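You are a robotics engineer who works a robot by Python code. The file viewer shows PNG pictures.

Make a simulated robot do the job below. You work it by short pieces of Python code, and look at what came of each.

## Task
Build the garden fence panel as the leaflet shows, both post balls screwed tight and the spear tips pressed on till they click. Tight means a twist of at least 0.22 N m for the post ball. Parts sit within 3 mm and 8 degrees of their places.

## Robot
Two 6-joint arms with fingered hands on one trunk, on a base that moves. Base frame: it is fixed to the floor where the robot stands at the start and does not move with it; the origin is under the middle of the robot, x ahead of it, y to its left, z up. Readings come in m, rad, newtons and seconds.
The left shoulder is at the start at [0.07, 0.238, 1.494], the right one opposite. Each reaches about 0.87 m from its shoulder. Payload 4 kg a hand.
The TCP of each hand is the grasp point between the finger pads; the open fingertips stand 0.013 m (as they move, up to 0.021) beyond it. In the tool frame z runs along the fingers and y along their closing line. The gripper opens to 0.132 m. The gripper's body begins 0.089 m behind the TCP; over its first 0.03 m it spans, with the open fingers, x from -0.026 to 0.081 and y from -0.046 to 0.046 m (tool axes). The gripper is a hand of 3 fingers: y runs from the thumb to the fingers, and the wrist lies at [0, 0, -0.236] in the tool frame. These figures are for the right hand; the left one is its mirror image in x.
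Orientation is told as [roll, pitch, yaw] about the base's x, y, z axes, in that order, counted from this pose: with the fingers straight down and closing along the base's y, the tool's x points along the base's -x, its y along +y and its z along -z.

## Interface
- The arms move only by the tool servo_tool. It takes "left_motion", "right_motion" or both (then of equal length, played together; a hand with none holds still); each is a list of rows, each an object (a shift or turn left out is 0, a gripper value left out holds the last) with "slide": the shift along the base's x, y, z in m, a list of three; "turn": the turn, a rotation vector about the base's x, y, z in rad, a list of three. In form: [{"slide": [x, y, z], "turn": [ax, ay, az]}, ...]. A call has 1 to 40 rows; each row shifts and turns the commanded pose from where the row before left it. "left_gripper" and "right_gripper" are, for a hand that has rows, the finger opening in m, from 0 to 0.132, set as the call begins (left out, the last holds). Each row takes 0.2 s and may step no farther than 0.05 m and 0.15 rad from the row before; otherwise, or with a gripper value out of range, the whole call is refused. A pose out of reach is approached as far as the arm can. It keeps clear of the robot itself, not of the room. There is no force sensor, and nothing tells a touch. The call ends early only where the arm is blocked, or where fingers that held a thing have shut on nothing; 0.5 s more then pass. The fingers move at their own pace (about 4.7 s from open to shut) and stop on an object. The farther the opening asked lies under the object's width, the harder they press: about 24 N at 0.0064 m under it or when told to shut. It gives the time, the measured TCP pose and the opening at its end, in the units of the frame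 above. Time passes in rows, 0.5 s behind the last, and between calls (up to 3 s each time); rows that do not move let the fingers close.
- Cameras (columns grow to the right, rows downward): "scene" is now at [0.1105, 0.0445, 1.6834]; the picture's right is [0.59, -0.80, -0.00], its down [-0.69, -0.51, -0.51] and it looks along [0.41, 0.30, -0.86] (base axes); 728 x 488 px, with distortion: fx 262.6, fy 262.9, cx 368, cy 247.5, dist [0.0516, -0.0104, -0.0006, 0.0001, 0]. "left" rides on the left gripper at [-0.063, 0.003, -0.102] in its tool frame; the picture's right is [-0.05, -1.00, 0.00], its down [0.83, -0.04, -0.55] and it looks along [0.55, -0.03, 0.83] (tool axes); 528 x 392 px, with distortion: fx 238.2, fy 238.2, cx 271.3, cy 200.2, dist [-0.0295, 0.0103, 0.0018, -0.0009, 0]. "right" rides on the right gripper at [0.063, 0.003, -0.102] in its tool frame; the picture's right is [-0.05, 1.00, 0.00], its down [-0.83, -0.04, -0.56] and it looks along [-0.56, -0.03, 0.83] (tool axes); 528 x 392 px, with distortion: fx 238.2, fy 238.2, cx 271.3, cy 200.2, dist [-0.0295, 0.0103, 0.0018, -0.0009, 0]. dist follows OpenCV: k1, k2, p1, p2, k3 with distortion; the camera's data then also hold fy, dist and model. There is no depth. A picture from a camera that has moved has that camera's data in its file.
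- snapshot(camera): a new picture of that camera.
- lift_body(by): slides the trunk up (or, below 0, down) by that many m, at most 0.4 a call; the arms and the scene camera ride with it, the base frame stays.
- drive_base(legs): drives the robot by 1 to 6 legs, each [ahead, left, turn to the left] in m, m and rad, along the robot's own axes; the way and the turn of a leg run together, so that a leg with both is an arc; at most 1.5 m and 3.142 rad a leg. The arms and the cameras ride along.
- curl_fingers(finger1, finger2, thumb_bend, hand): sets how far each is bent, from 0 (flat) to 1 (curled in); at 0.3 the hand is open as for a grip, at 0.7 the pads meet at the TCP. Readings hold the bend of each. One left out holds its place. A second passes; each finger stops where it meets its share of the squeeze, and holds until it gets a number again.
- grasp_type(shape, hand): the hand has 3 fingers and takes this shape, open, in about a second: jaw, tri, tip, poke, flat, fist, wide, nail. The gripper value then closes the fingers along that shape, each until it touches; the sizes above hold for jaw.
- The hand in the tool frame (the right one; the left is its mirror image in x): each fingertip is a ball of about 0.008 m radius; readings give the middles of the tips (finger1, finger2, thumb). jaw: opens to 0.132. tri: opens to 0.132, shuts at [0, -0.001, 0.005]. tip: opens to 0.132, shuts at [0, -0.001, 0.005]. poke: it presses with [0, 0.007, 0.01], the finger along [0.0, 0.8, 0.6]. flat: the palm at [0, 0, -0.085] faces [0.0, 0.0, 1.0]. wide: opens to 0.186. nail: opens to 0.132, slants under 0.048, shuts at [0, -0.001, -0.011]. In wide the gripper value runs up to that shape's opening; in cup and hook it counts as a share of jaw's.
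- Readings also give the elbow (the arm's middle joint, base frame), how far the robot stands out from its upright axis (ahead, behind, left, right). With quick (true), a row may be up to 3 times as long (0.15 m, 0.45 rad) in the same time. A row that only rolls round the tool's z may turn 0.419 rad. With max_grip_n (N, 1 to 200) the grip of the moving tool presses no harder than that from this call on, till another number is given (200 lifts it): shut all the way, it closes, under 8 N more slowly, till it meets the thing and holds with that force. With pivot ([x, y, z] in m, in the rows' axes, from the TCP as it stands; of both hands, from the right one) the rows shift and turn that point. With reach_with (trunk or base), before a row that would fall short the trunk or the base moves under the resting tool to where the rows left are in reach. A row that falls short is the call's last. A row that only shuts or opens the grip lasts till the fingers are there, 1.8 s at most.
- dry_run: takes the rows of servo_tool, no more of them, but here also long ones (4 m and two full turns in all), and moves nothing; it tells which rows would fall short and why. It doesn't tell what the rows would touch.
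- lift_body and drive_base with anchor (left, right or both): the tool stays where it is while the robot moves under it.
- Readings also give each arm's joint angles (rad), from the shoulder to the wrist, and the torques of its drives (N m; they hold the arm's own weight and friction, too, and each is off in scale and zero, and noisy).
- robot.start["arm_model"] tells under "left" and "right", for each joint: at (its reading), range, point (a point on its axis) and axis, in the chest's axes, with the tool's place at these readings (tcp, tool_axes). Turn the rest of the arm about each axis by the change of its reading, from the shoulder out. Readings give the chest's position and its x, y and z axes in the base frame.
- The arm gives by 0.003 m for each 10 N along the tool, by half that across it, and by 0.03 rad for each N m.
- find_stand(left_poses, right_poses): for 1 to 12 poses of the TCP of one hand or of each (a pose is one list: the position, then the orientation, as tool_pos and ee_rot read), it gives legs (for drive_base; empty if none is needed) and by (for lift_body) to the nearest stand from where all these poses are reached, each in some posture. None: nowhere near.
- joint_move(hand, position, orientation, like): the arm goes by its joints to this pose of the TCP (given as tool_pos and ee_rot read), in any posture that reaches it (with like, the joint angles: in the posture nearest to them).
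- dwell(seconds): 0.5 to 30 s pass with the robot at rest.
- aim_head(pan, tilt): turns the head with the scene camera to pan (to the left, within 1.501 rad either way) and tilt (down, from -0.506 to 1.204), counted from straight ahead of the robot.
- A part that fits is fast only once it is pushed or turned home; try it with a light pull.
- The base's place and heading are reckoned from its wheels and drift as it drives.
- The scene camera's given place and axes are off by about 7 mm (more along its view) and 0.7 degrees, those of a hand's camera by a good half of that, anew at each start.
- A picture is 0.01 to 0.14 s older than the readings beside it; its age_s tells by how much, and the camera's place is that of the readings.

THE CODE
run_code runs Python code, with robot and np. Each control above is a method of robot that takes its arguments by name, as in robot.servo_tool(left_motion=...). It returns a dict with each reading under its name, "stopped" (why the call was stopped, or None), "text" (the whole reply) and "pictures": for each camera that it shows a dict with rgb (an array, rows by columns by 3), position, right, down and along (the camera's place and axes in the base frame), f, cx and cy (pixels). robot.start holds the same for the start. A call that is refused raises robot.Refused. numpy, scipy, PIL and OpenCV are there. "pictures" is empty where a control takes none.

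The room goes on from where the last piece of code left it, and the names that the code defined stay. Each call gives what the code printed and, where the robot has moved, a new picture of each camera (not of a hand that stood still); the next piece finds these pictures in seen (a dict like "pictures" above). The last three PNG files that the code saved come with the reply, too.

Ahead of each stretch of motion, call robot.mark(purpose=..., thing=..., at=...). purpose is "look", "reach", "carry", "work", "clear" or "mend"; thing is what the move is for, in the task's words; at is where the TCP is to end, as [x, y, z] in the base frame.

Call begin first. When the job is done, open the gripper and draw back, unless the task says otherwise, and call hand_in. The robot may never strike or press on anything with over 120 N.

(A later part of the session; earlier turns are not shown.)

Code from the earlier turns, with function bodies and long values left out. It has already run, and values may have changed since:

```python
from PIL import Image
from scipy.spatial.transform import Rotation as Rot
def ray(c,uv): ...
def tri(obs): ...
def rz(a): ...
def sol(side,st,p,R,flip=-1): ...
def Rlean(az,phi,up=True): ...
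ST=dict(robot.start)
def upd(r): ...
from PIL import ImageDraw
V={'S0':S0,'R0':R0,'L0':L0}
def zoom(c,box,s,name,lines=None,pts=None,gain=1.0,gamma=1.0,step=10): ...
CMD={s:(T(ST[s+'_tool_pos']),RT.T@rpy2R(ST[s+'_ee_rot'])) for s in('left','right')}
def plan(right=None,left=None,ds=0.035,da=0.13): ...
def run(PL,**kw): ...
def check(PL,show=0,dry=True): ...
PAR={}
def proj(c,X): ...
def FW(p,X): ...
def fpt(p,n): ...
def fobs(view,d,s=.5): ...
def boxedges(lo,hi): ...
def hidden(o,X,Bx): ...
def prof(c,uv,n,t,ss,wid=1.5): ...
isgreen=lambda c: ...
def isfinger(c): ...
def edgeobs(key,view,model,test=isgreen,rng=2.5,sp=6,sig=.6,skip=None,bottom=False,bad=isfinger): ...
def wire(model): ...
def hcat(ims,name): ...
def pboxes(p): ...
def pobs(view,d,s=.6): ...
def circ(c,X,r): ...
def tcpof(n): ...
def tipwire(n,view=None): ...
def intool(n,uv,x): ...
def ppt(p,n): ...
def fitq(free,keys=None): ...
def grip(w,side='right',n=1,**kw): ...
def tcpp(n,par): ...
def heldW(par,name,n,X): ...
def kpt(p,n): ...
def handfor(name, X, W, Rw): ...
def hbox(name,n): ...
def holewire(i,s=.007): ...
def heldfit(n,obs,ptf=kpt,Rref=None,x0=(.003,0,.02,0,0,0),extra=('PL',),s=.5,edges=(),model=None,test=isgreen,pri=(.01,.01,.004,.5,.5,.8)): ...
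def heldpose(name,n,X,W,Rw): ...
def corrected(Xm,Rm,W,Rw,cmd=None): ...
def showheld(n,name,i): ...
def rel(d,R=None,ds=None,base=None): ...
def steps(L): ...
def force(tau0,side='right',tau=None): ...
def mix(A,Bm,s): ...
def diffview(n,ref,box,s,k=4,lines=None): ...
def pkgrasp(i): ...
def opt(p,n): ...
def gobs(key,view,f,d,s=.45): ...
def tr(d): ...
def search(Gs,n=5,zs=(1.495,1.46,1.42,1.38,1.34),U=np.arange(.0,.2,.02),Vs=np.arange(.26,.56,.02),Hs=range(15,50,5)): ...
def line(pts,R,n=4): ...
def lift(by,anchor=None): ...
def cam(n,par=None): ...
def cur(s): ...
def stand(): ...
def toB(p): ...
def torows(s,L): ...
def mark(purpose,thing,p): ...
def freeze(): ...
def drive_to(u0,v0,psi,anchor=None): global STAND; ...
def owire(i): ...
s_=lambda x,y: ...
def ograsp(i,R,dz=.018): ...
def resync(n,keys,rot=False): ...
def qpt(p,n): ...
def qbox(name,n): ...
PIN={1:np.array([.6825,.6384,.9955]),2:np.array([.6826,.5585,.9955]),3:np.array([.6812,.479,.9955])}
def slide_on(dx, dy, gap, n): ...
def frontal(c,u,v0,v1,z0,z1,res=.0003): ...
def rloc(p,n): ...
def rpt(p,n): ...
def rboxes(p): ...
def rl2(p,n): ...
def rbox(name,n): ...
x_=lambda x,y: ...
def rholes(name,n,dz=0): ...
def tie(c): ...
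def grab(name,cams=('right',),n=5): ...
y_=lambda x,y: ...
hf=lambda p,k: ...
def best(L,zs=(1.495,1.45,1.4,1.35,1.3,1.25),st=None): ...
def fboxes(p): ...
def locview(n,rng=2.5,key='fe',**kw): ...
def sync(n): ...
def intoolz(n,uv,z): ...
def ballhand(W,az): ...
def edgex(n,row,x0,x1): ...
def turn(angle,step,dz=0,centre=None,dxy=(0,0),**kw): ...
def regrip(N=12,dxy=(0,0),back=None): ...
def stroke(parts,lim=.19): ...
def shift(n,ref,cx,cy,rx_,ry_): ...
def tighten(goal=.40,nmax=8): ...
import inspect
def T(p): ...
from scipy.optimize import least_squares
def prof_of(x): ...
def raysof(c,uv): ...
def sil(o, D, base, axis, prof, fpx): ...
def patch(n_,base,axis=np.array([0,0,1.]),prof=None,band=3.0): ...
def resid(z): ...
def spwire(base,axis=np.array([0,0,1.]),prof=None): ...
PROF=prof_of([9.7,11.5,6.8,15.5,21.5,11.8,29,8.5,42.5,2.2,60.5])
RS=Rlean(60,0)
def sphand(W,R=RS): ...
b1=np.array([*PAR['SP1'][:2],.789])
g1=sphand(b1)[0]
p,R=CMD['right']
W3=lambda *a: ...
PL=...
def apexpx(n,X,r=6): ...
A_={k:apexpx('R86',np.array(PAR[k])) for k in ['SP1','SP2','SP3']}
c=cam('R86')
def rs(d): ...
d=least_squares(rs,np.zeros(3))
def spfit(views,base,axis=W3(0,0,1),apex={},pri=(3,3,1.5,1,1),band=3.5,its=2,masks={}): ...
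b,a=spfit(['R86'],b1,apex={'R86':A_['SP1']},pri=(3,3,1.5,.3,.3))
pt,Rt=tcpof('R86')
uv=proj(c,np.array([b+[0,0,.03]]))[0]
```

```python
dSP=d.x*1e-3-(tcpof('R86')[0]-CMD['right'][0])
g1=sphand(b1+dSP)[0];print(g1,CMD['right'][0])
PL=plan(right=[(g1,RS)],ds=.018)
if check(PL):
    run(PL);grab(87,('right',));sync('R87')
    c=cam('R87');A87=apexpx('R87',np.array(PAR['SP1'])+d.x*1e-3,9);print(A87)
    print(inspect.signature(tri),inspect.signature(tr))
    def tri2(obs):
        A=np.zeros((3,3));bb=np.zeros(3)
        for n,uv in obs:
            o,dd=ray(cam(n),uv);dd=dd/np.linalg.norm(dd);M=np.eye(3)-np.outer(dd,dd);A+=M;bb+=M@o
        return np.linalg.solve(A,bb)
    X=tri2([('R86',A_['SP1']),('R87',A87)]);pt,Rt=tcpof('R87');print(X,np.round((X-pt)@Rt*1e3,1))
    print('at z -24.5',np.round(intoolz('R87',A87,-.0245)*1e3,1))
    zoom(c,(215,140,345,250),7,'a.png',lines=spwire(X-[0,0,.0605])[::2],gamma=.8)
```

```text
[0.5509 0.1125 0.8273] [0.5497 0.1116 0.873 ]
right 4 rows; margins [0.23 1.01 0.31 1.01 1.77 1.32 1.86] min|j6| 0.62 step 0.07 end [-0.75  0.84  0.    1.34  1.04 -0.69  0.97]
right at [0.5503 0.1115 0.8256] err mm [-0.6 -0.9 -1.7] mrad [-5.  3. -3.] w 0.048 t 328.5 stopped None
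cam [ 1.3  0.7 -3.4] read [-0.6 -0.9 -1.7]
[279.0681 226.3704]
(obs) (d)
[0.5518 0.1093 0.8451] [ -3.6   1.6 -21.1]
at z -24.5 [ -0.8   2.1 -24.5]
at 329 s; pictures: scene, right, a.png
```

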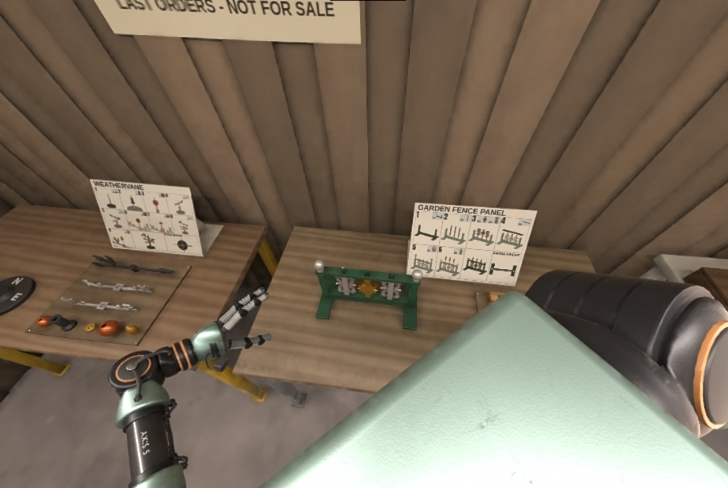

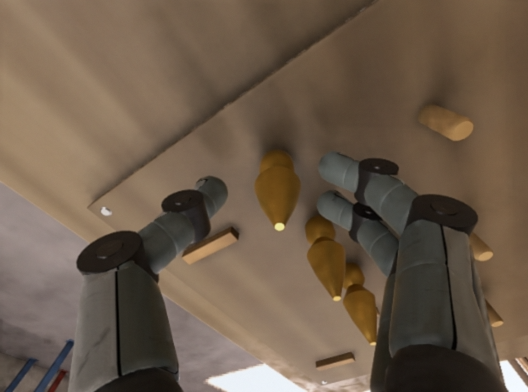

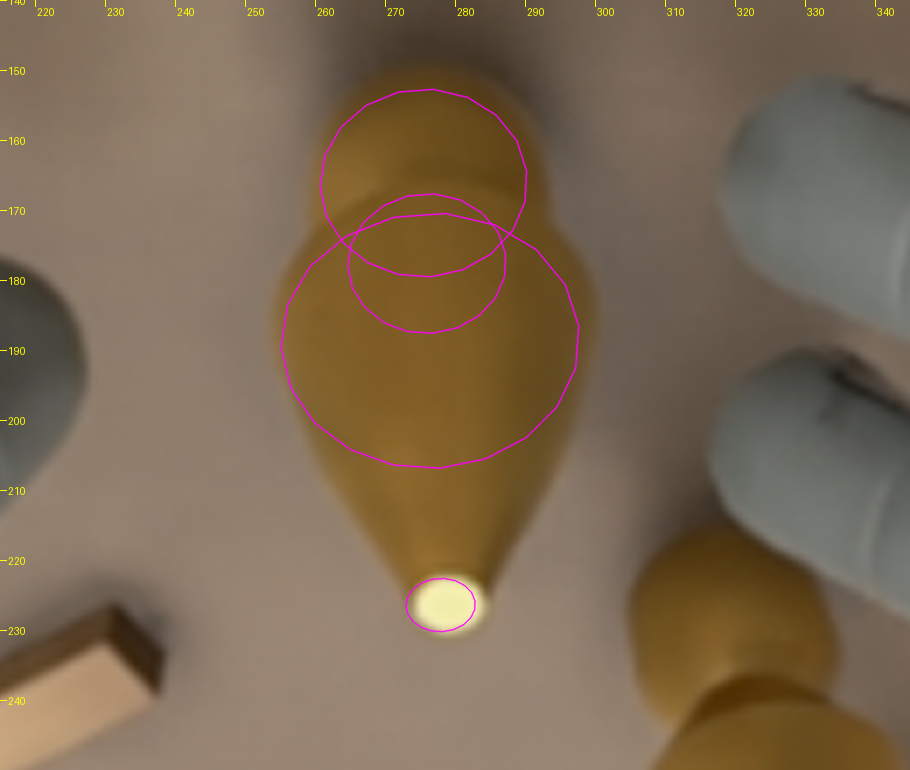

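```python
def fit3(n,keys,guess=None,pri=.15):
    c=cam(n);A={k:apexpx(n,np.array(PAR[k])+W3(1.6,1.2,.7)*1e-3,9) for k in keys}
    o=least_squares(lambda d: np.concatenate([proj(c,np.array([np.array(PAR[k])+d*1e-3]))[0]-A[k] for k in A]+[(d-W3(1.6,1.2,.7))*pri]),np.zeros(3))
    pt,Rt=tcpof(n);X=np.array(PAR[keys[0]])+o.x*1e-3
    print(A,np.round(o.x,2),np.round(o.fun,2));print('apex in tool',np.round((X-pt)@Rt*1e3,1));return X,A
X,A=fit3('R87',['SP1','SP2'])
b,a=spfit(['R87'],X-[0,0,.0605],apex={'R87':A87},pri=(3,3,3,.3,.3));pt,Rt=tcpof('R87');print('in tool',np.round((b-pt)@Rt*1e3,1),np.round((b+a*.0605-pt)@Rt*1e3,1))
zoom(c,(215,140,395,360),4,'a.png',lines=spwire(X-[0,0,.0605])[::2]+spwire(X-[0,0,.0605]+np.array(PAR['SP2'])-PAR['SP1'])[::2]+spwire(X-[0,0,.0605]+np.array(PAR['SP3'])-PAR['SP1'])[::2],gamma=.8)
```

```text
{'SP1': array([279.0681, 226.3704]), 'SP2': array([336.451 , 298.3191])} [3.42 2.5  0.92] [-0.05  0.09  0.05 -0.1   0.27  0.19  0.03]
apex in tool [  1.1   2.1 -26.9]
spfit d [0.51 0.76 1.11 0.21 0.58] rms 0.37
in tool [ 2.4  2.1 32.5] [  2.7   2.1 -28. ]
at 329 s; pictures: a.png
```

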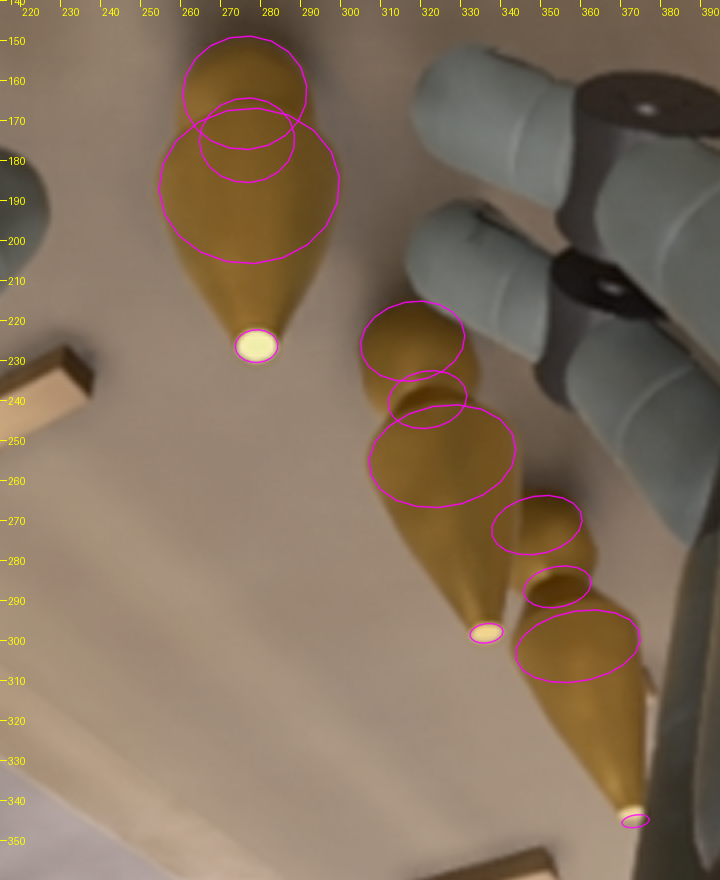

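```python
pp=rel(W3(.65,1.1,2.2)*1e-3)
r=run({'right':[pp]*2},right_gripper=0.0,max_grip_n=10);print(r['right_fingertips'])
grab(88,('right',));print(ST['right_width'],ST['right_fingertips'],ST['right_joint torques'])
hcat([zoom(V['R87'],(215,140,345,250),6,None,gamma=.8),zoom(V['R88'],(215,140,345,250),6,None,gamma=.8)],'a.png')
```

```text
right at [0.5523 0.1127 0.8269] err mm [ 0.7 -0.8 -2.6] mrad [-6.  2. -3.] w 0.0318 t 329.4 stopped None
[[0.0116, 0.0243, 0.0049], [-0.0137, 0.0254, 0.005], [0.0007, -0.0225, 0.0039]]
0.0318 [[0.0116, 0.0243, 0.0049], [-0.0137, 0.0254, 0.005], [0.0007, -0.0225, 0.0039]] [-2.63, 9.56, -0.22, 0.82, 0.13, 0.02, 0.03]
at 330 s; pictures: scene, right, a.png
```

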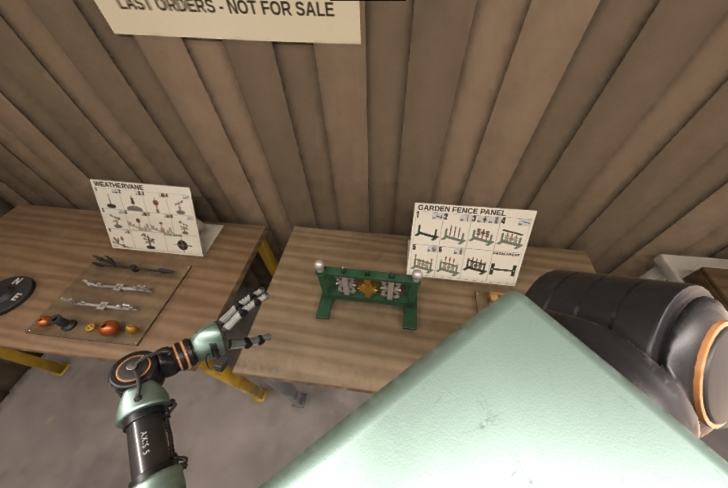

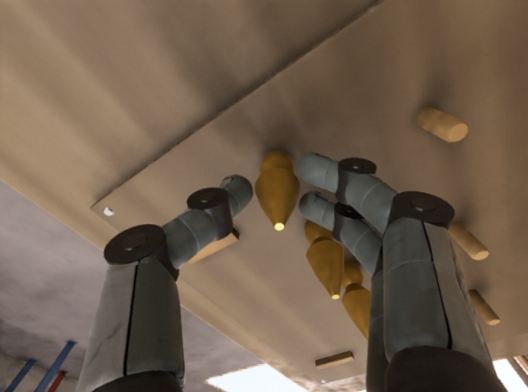

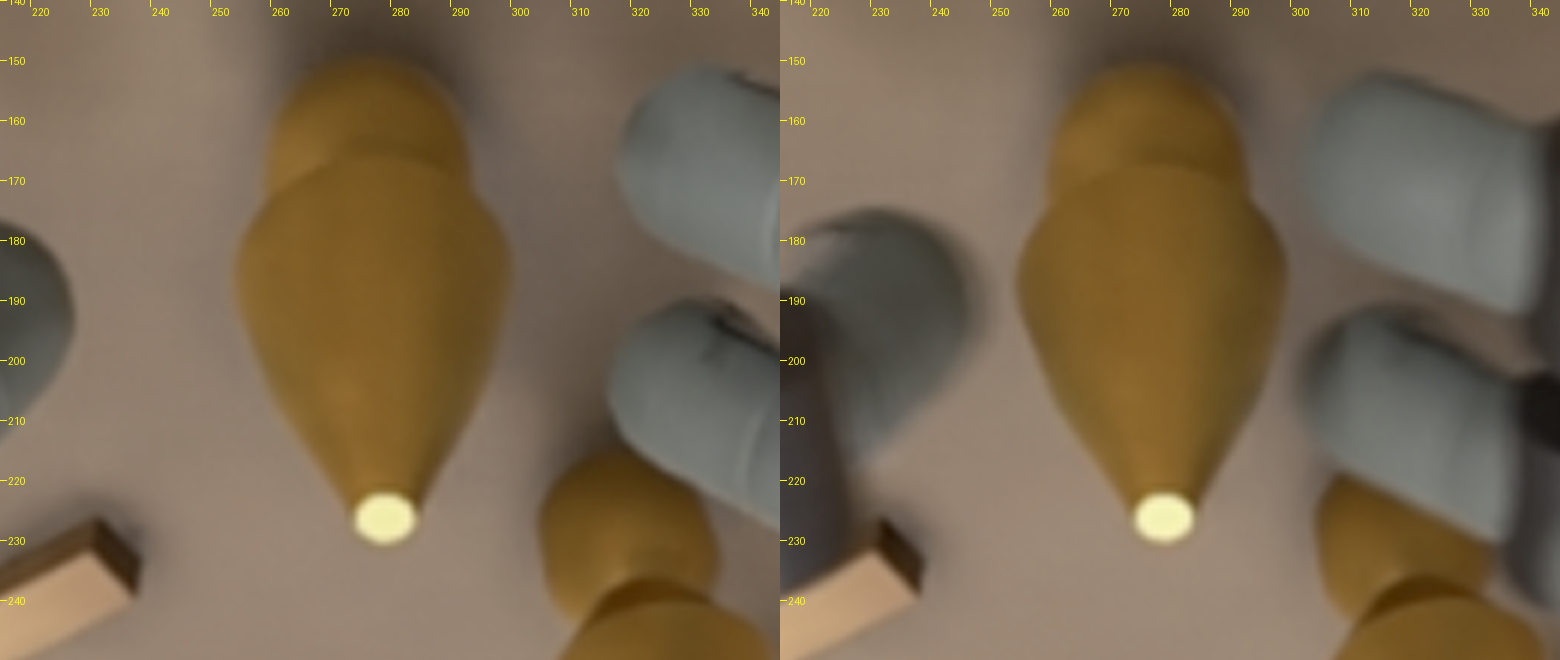

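```python
r=robot.snapshot(camera='right');print(r['text'][:600])
r=upd(robot.dwell(seconds=.5))
grab(89,('right',));print(ST['right_width'],ST['right_fingertips'],ST['right_joint torques'])
hcat([zoom(V['R88'],(215,140,345,250),6,None,gamma=.8),zoom(V['R89'],(215,140,345,250),6,None,gamma=.8)],'a.png')
```

```text
taken
0.0161 [[0.0121, 0.0144, 0.007], [-0.0116, 0.0203, 0.005], [0.0003, -0.0178, 0.0049]] [-2.61, 9.6, -0.27, 1.01, 0.12, -0.06, 0.03]
at 330 s; pictures: scene, right, a.png
```

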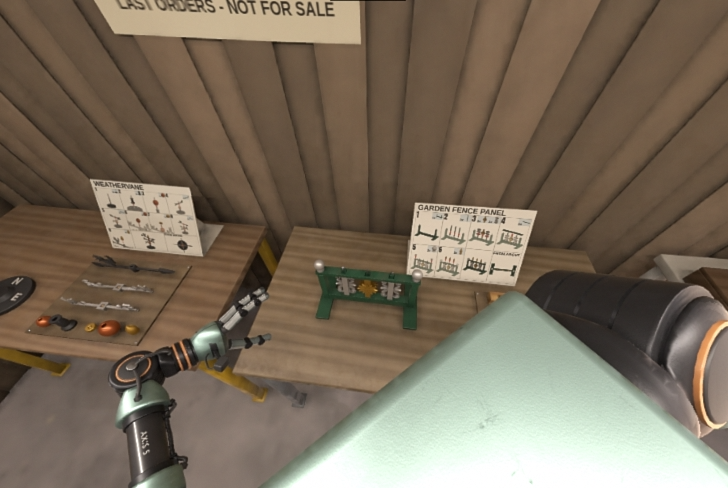

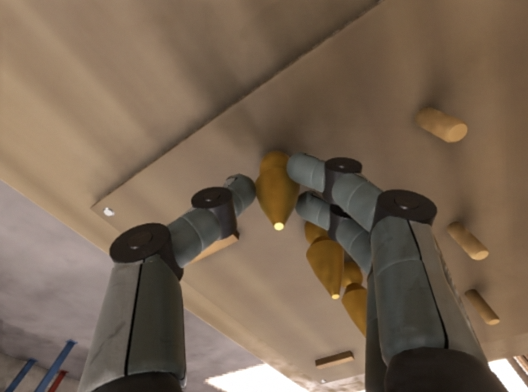

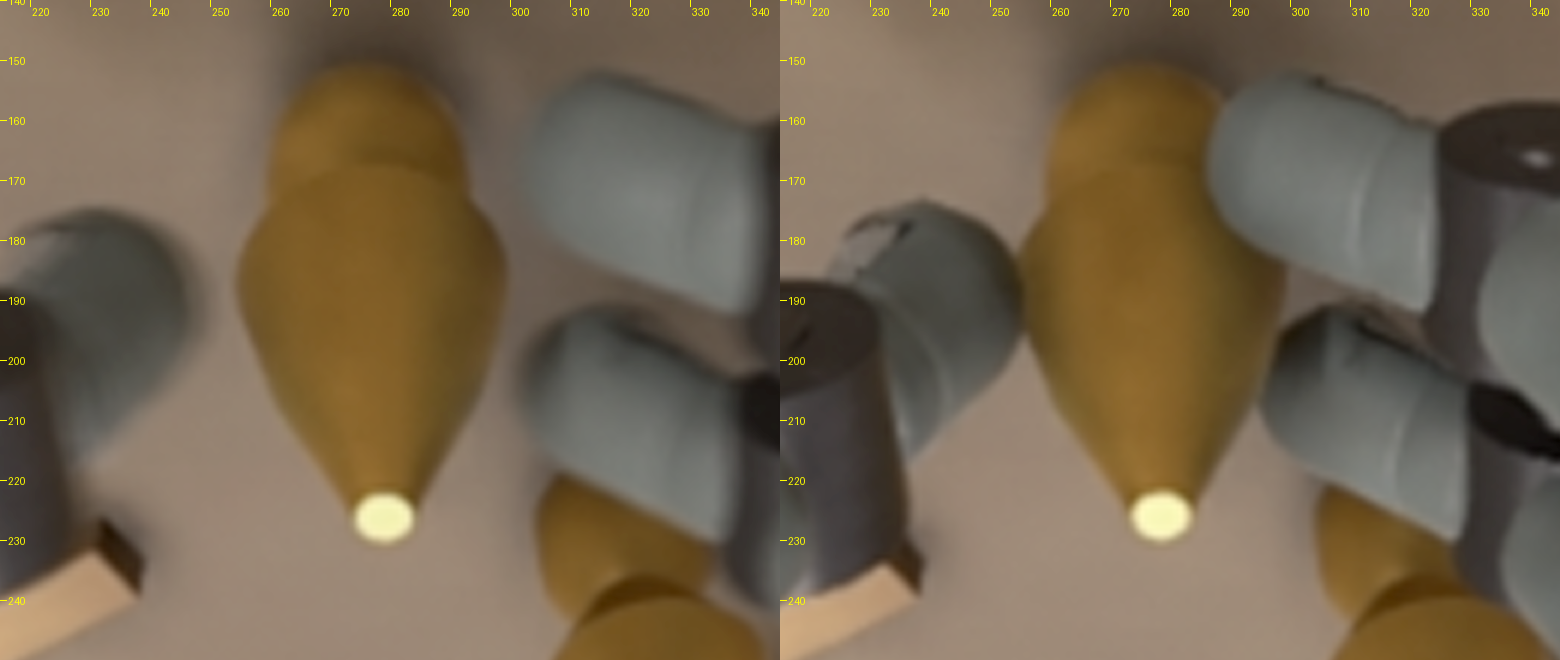

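```python
r=robot.dry_run(right_motion=[{'slide':[0,0,.001]}]);print({k:v for k,v in r.items() if k.startswith('right') or k=='t'});print(r['text'][:900])
grab(90,('right',))
c=cam('R90');pt,Rt=tcpof('R90')
tips=[pt+Rt@np.array(f) for f in ST['right_fingertips']]
A90=apexpx('R90',pt+Rt@W3(0,.002,-.025),9);print(A90)
ims=[]
for zz in [-.021,-.0255]:
    X=pt+Rt@intoolz('R90',A90,zz);print(intoolz('R90',A90,zz))
    ims.append(zoom(c,(215,140,345,250),6,None,gamma=.8,lines=[circ(c,t_,.008) for t_ in tips]+spwire(X-[0,0,.0605])[::2]))
hcat(ims,'a.png')
print('cam in tool',(c['position']-pt)@Rt, c['along']@Rt)
```

```text
{'right fingertips at the last pose, as now bent (base frame)': [[0.516, 0.271, 0.823], [0.515, 0.247, 0.824], [0.481, 0.267, 0.824]]}
every row is in reach
right fingertips at the last pose, as now bent (base frame): [[0.516, 0.271, 0.823], [0.515, 0.247, 0.824], [0.481, 0.267, 0.824]]
[278.4354 226.0163]
[-0.0035  0.0019 -0.021 ]
[ 0.0003  0.0019 -0.0255]
cam in tool [ 0.0646  0.0021 -0.1028] [-0.5523 -0.027   0.8332]
at 330 s; pictures: scene, a.png
```

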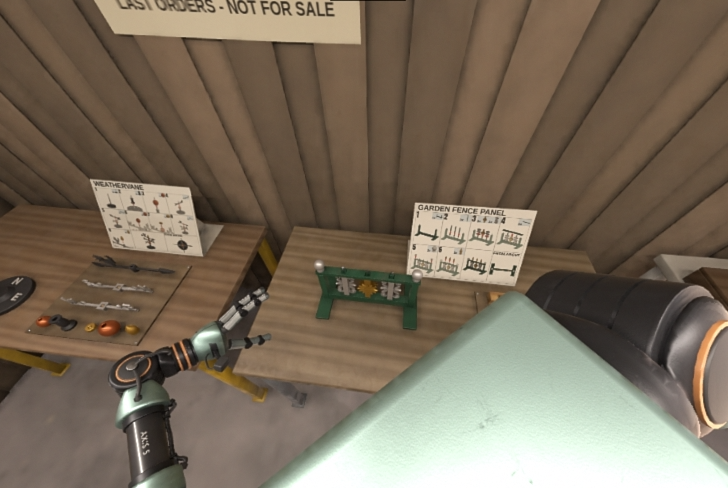

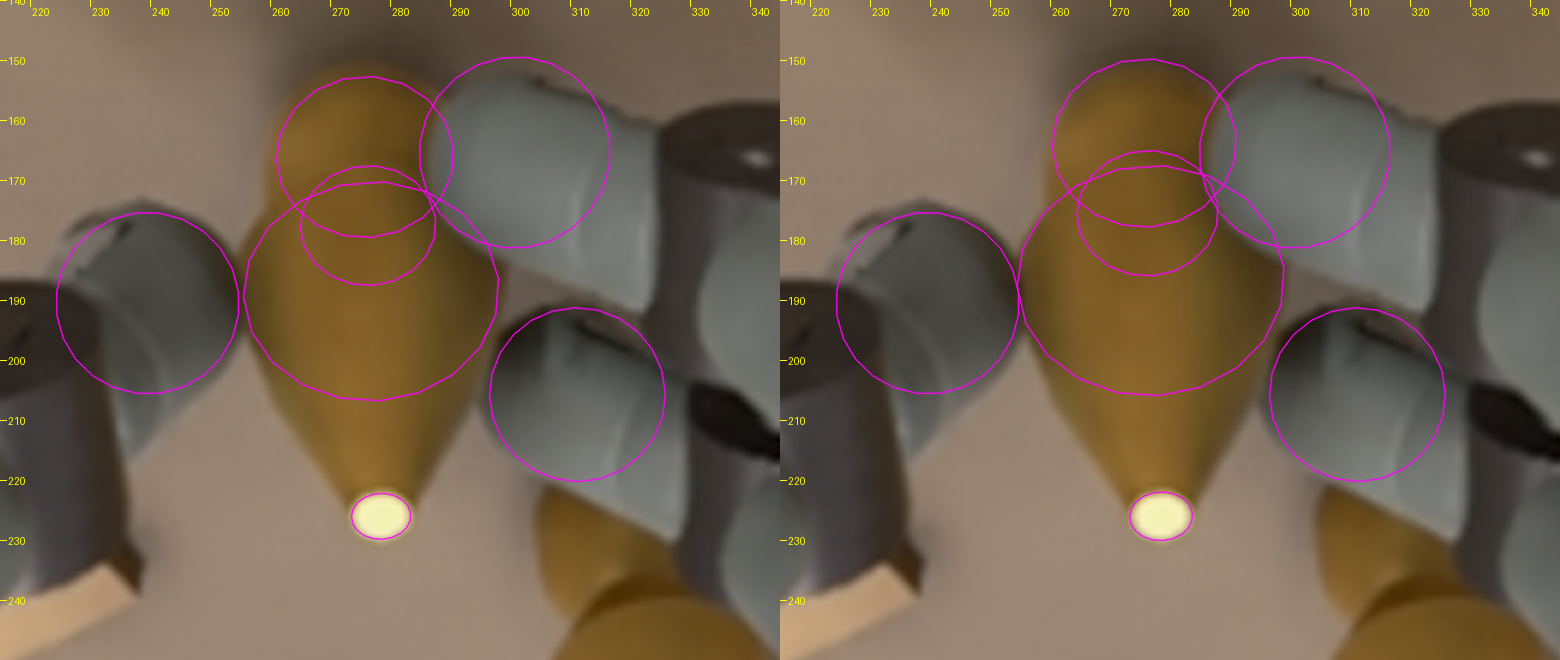

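```python
SH={i:np.array(PIN[i])-[0,0,.0126] for i in (1,2,3)};print(SH,[FW(PAR,fpt(PAR,'h %d'%i)) for i in (1,2,3)] if 0 else '')
mark('carry','spear tip',sphand(SH[1])[0])
r=run(steps([(0,0,6),(0,0,14),(0,0,22),(0,0,30)]));print(r['right_fingertips'])
grab(91,('right',))
hcat([zoom(V['R90'],(215,140,345,250),6,None,gamma=.8),zoom(V['R91'],(215,140,345,250),6,None,gamma=.8)],'a.png')
```

```text
{1: array([0.6825, 0.6384, 0.9829]), 2: array([0.6826, 0.5585, 0.9829]), 3: array([0.6812, 0.479 , 0.9829])} 
right at [0.554  0.1123 0.8595] err mm [ 2.5 -1.2  0. ] mrad [-4.  1. -3.] w 0.0159 t 331.5 stopped None
[[0.0121, 0.0129, 0.0042], [-0.0105, 0.0179, 0.0056], [-0.0005, -0.0153, 0.004]]
at 332 s; pictures: scene, right, a.png
```

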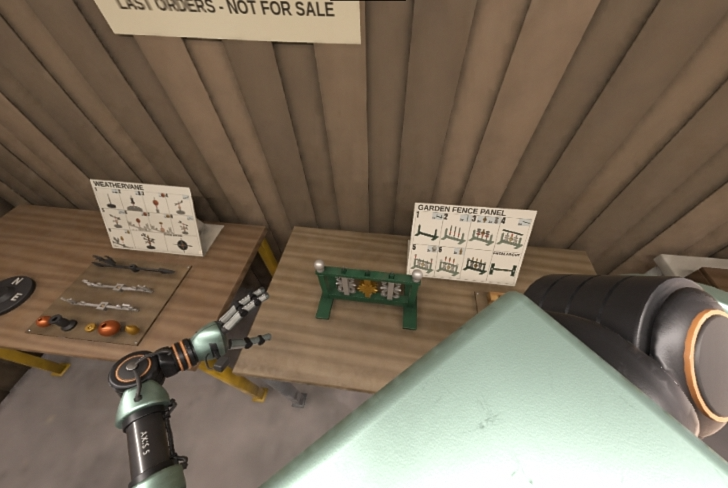

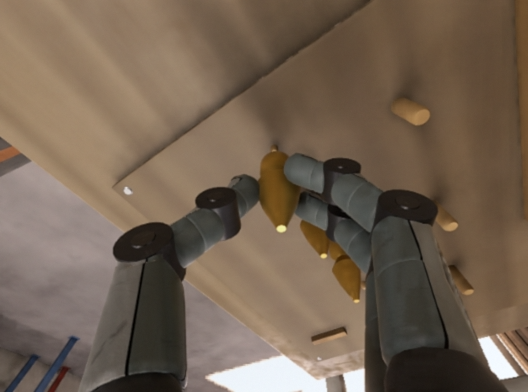

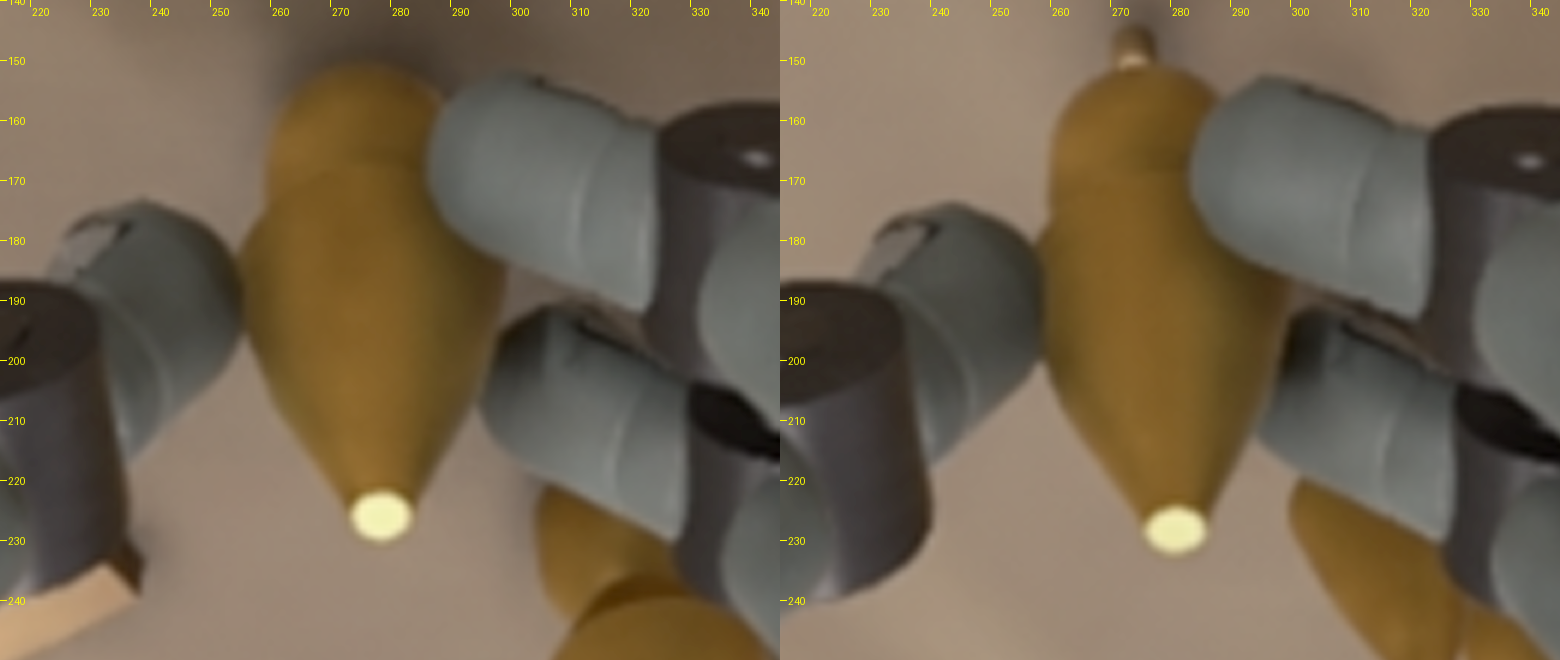

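```python
sfoot=W3(-.0015,.002,.036)
h=sphand(np.array(PIN[1])+[0,0,.008])[0];print(h)
PL=plan(right=[(W3(.558,.21,.895),RS),(W3(.57,.33,.97),RS),(W3(.605,.47,1.03),RS),(W3(.655,.585,1.05),RS),(h+[-.003,-.006,.008],RS,.025),(h,RS,.012)],ds=.04)
if check(PL):
    r=run(PL);print(r['right_fingertips']);tau0=np.array(r['right_joint torques']);print(tau0)
    grab(92,('right','left'));sync('R92')
    locview('L92');locview('R92')
    pins=[[np.array(PIN[i]),SH[i]] for i in (1,2,3)]
    hcat([zoom(cam('L92'),(200,80,290,160),8,None,gamma=.8,lines=pins),zoom(cam('R92'),(215,140,345,250),640/110,None,gamma=.8,lines=pins)],'a.png')
```

```text
[0.6815 0.6407 1.0395]
right 18 rows; margins [0.27 0.22 0.32 0.49 1.83 0.06 1.42] min|j6| 0.67 step 0.17 end [ 0.51  0.    0.    1.3   0.   -1.81  1.24]
right at [0.6813 0.6394 1.0363] err mm [-0.3 -1.3 -3.2] mrad [-1.  3. -2.] w 0.0159 t 336.3 stopped None
[[0.0125, 0.0141, 0.0047], [-0.0105, 0.0179, 0.0056], [-0.0005, -0.0153, 0.004]]
[13.9   0.78 -0.25  5.43  0.08 -0.07  0.09]
cam [ 0.2 -1.1 -3.4] read [-0.3 -1.3 -3.2]
at 336 s; pictures: scene, right, a.png
```

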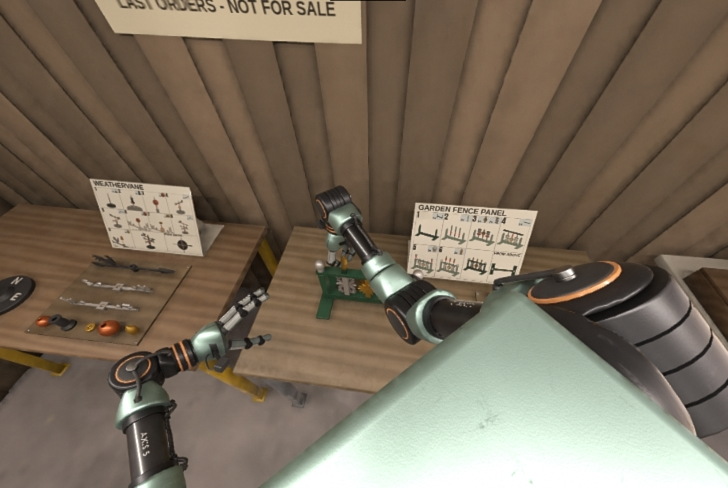

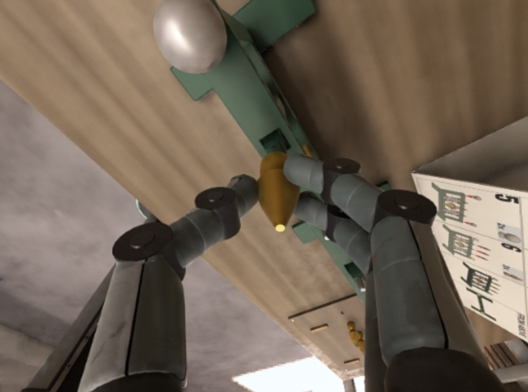

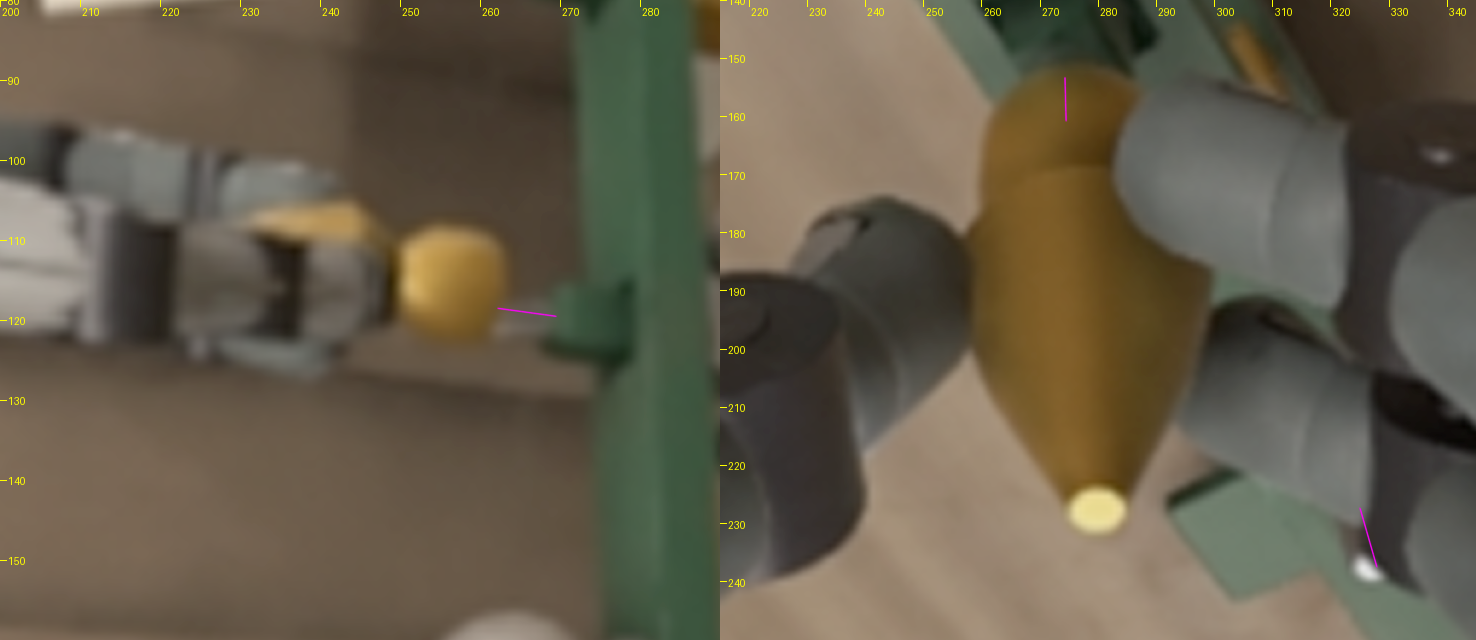

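```python
ims=[]
for n_ in ['L86','R82','R83','R81','R72','R71']:
    locview(n_)
for i in (1,2,3):
    row=[]
    for n_ in ['L86','R82','R83','R92','R72','R71','R77','R78']:
        if n_ not in V: continue
        uv=proj(cam(n_),np.array([PIN[i]]))[0]
        I_=zoom(cam(n_),(uv[0]-14,uv[1]-14,uv[0]+14,uv[1]+14),7,None,lines=[[np.array(PIN[i]),SH[i]]],step=5,gamma=.8);ImageDraw.Draw(I_).text((80,180),n_,fill='white');row.append(I_)
    hcat(row,'p%d.png'%i)
Image.fromarray(np.vstack([np.array(Image.open('p%d.png'%i))[:195,:1560] for i in (1,2,3)])).save('a.png')
import os
for i in (1,2,3): os.remove('p%d.png'%i)
zoom(cam('L86'),(240,15,300,135),9,'b.png',lines=pins,gamma=.8,step=5)
```

```text
at 336 s; pictures: a.png, b.png
```

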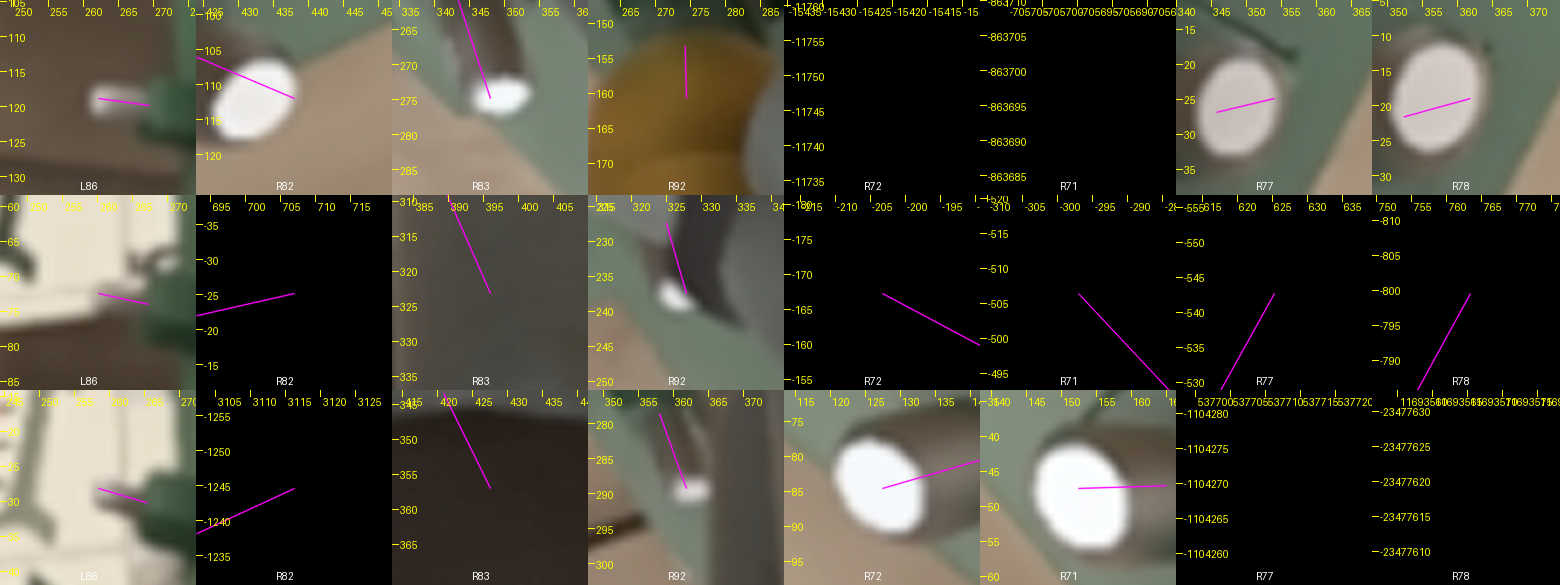

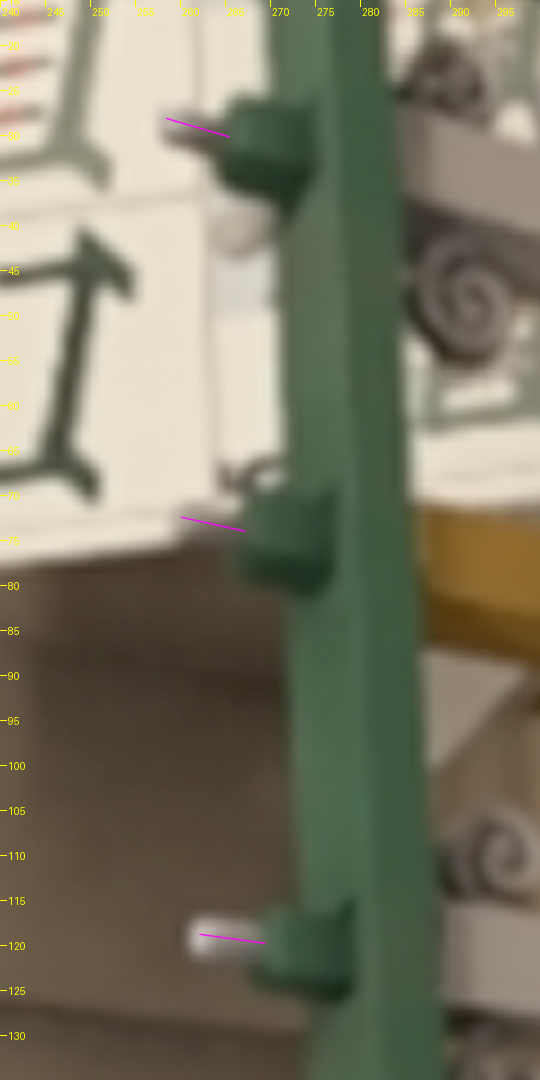

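```python
def tri3(obs):
    X=tri2(obs);o=least_squares(lambda X:np.concatenate([proj(cam(n),np.array([X]))[0]-uv for n,uv in obs]),X);print(np.round(o.x,4),np.round(o.fun,1));return o.x
P1=tri3([('R82',W3(430.8,111.9)),('R83',W3(348,274.3)),('R77',W3(347.3,26.1)),('R78',W3(355.7,18.8)),('L86',W3(262,119.1))])
P3=tri3([('R72',W3(127,84.3)),('R71',W3(153,47.5)),('R92',W3(362.5,289.5)),('L86',W3(258.5,28.8))])
P2=tri3([('R92',W3(326.8,237.6)),('L86',W3(260,73))])
print(shift('L92','L86',280,150,12,30))
pt,Rt=tcpof('R92');print(pt,pt-CMD['right'][0])
A92=apexpx('R92',pt+Rt@W3(-.002,.002,-.025),9)
mR=lambda x,y:(x<280)&(y<180)|(y>208)&(y<222)&(x<290)
b,a=spfit(['R92','L92'],pt+Rt@W3(-.004,.002,.039),apex={'R92':A92},pri=(5,5,5,5,5),masks={'R92':mR,'L92':lambda x,y:(x>250)&((x<261)|(y<116))|(x>244)&(y<109)})
print(b,a,'tool',np.round((b-pt)@Rt*1e3,1),np.round(np.degrees(-a@Rt),1),'vs pin',np.round((b-P1)*1e3,1))
Ls=spwire(b,a)+[[P1,P1-[0,0,.012]]]
hcat([zoom(cam('L92'),(215,90,285,140),12,None,gamma=.8,lines=Ls),zoom(cam('R92'),(235,130,325,240),600/110,None,gamma=.8,lines=Ls)],'a.png')
```

```text
[0.6842 0.6398 0.995 ] [ 2.6 -2.   0.9 -2.2  1.1  0.6  0.   2.2  0.   1. ]
[0.6815 0.4789 0.9959] [ 0.5  0.  -0.3 -0.3 -0.2 -0.  -0.4 -0.7]
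[0.682  0.5596 0.9962] [-0.  -0.2 -0.2 -0.3]
[-0.0549 -0.2007]
[0.6815 0.6386 1.0361] [ 0.     -0.0021 -0.0034]
spfit d [ 0.23  1.72  0.12  0.34 -1.75] rms 0.28
[0.6814 0.6359 0.9972] [ 0.0059 -0.0305  0.9995] tool [-2.4  1.3 38.9] [ 1.4 -1.  57.3] vs pin [-2.8 -3.9  2.2]
at 336 s; pictures: a.png
```

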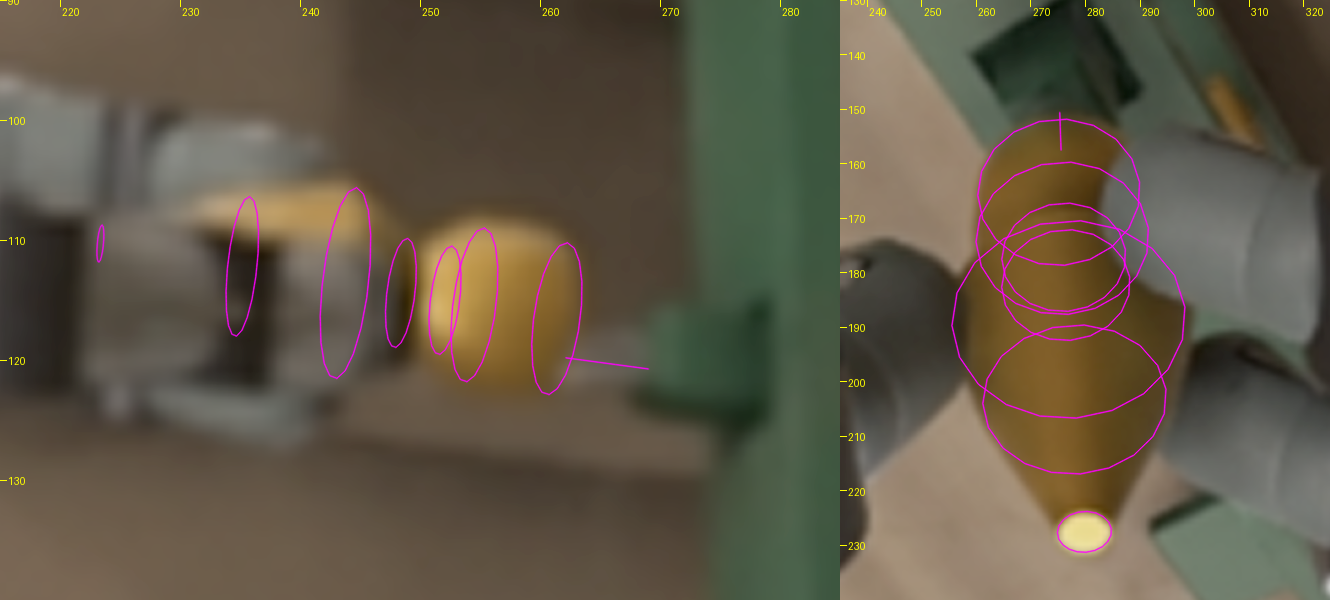

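```python
def align(b,a,target,gain=1.0):
    p,R=CMD['right'];pt=tcpof(LASTR)[0];ax=np.cross(a,[0,0,1.])*gain;D=Rot.from_rotvec(ax).as_matrix()
    return p+(np.array(target)+D@(pt-b)-pt),D@R
LASTR='R92'
tg=align(b,a,b+W3(2.2,3.3,0.3)*1e-3);print(tg[0]-CMD['right'][0])
r=run({'right':[(.5*(CMD['right'][0]+tg[0])+[0,0,.0005],tg[1]),tg]});print(force(tau0))
grab(93,('right','left'));sync('R93');locview('R93');locview('L93')
def look(n,b,a,pin,box=(215,90,285,140),mL=None):
    pt,Rt=tcpof('R%d'%n);A=apexpx('R%d'%n,b+a*.0605,9)
    u0=proj(cam('L%d'%n),np.array([b]))[0]
    mL=mL or (lambda x,y:(x>u0[0]-11)&(x<u0[0]-.5)|(x>u0[0]-17)&(y<u0[1]-7.5))
    b,a=spfit(['R%d'%n,'L%d'%n],b,a,apex={'R%d'%n:A},pri=(4,4,3,4,4),masks={'R%d'%n:mR,'L%d'%n:mL})
    print(b,'tilt',np.round(np.degrees(a[:2]),1),'tool',np.round((b-pt)@Rt*1e3,1),np.round(np.degrees(-a@Rt)[:2],1),'vs pin',np.round((b-pin)*1e3,1),'apex px',A)
    Ls=[spwire(b,a)[k] for k in (0,4,6)]+[[pin,pin-[0,0,.012]]]
    hcat([zoom(cam('L%d'%n),box,12,None,gamma=.8),zoom(cam('R%d'%n),(235,130,325,240),600/110,None,gamma=.8,lines=Ls)],'a.png')
    zoom(cam('L%d'%n),box,8,'b.png',gamma=.8,lines=Ls)
    return b,a
P1=W3(.6836,.6392,.9955)
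b,a=look(93,b+W3(2.2,3.3,.3)*1e-3,W3(0,0,1),P1)
```

```text
[0.002  0.0045 0.0002]
right at [0.6844 0.6441 1.0367] err mm [ 0.9 -1.1 -3. ] mrad [ 1. -0.  2.] w 0.0159 t 337.1 stopped None
[ 0.4 -0.4 -1.1]
cam [-0.6  0.5 -1.3] read [ 0.9 -1.1 -3. ]
spfit d [-0.55  1.41  0.9  -0.46 -0.45] rms 0.29
[0.683  0.6406 0.9985] tilt [-0.5 -0.4] tool [-3.   1.3 40.2] [ 1.9 -1.1] vs pin [-0.6  1.4  3. ] apex px [279.7821 227.8656]
at 337 s; pictures: scene, right, a.png, b.png
```

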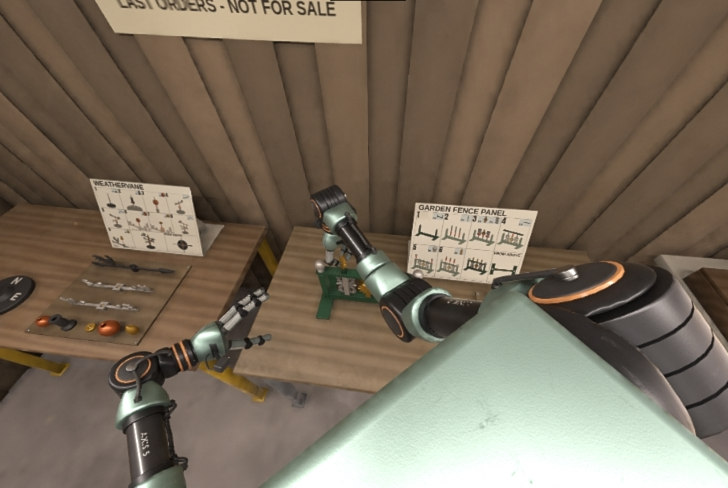

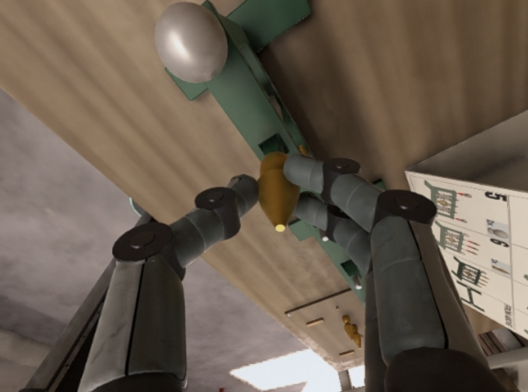

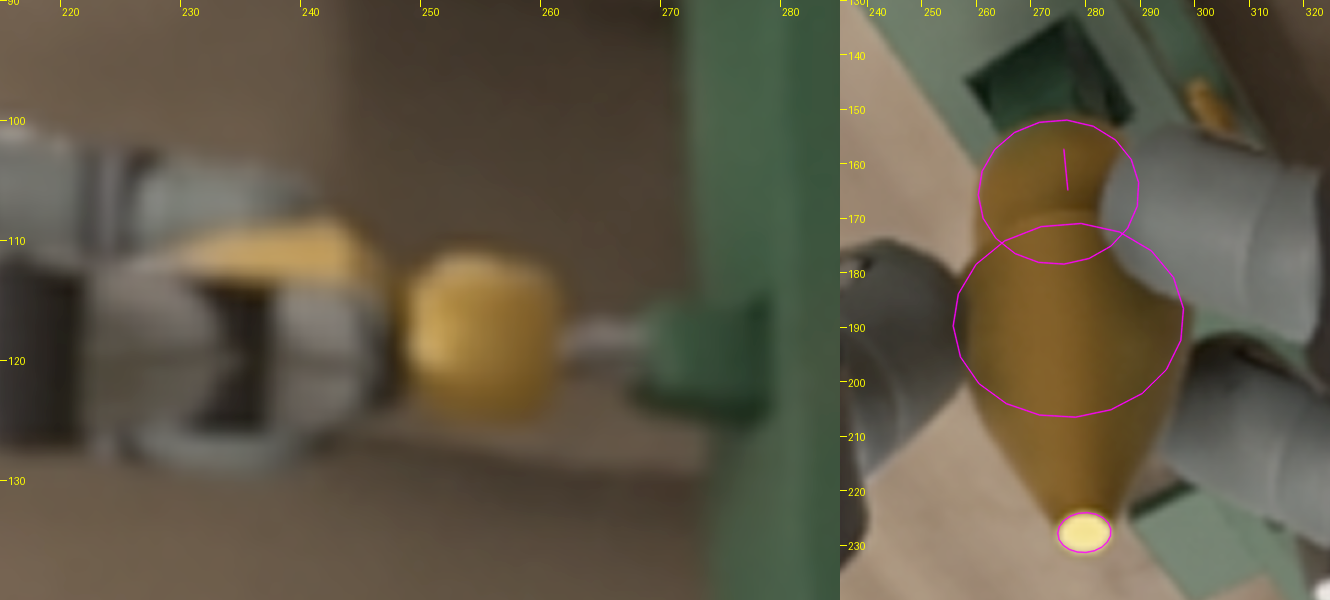

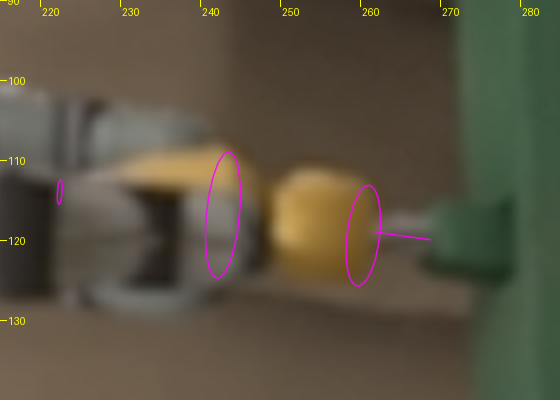

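```python
r=run(steps([(-.2,-.6,-2.5),(-.2,-.6,-5.5),(-.2,-.6,-8.5)]));F=force(tau0);print(F,r['right_fingertips'])
grab(94,('right','left'));sync('R94');locview('R94');locview('L94')
b,a=look(94,b+W3(-.2,-.6,-8)*1e-3,W3(0,0,1),P1)
```

```text
right at [0.684  0.6434 1.0307] err mm [ 0.7 -1.2 -0.5] mrad [ 2. -1.  4.] w 0.0161 t 338.2 stopped None
[-0.2 -0.2  3.9] [[0.012, 0.0143, 0.0037], [-0.0105, 0.0179, 0.0056], [-0.0005, -0.0153, 0.004]]
cam [-0.7 -0.9 -0.5] read [ 0.7 -1.2 -0.5]
spfit d [ 0.53 -0.56  3.38 -0.56  0.25] rms 0.31
[0.6834 0.6395 0.9938] tilt [-0.6  0.3] tool [-1.5  1.4 36.9] [ 1.3 -0.7] vs pin [-0.2  0.3 -1.7] apex px [279.2036 228.9365]
at 338 s; pictures: scene, right, a.png, b.png
```

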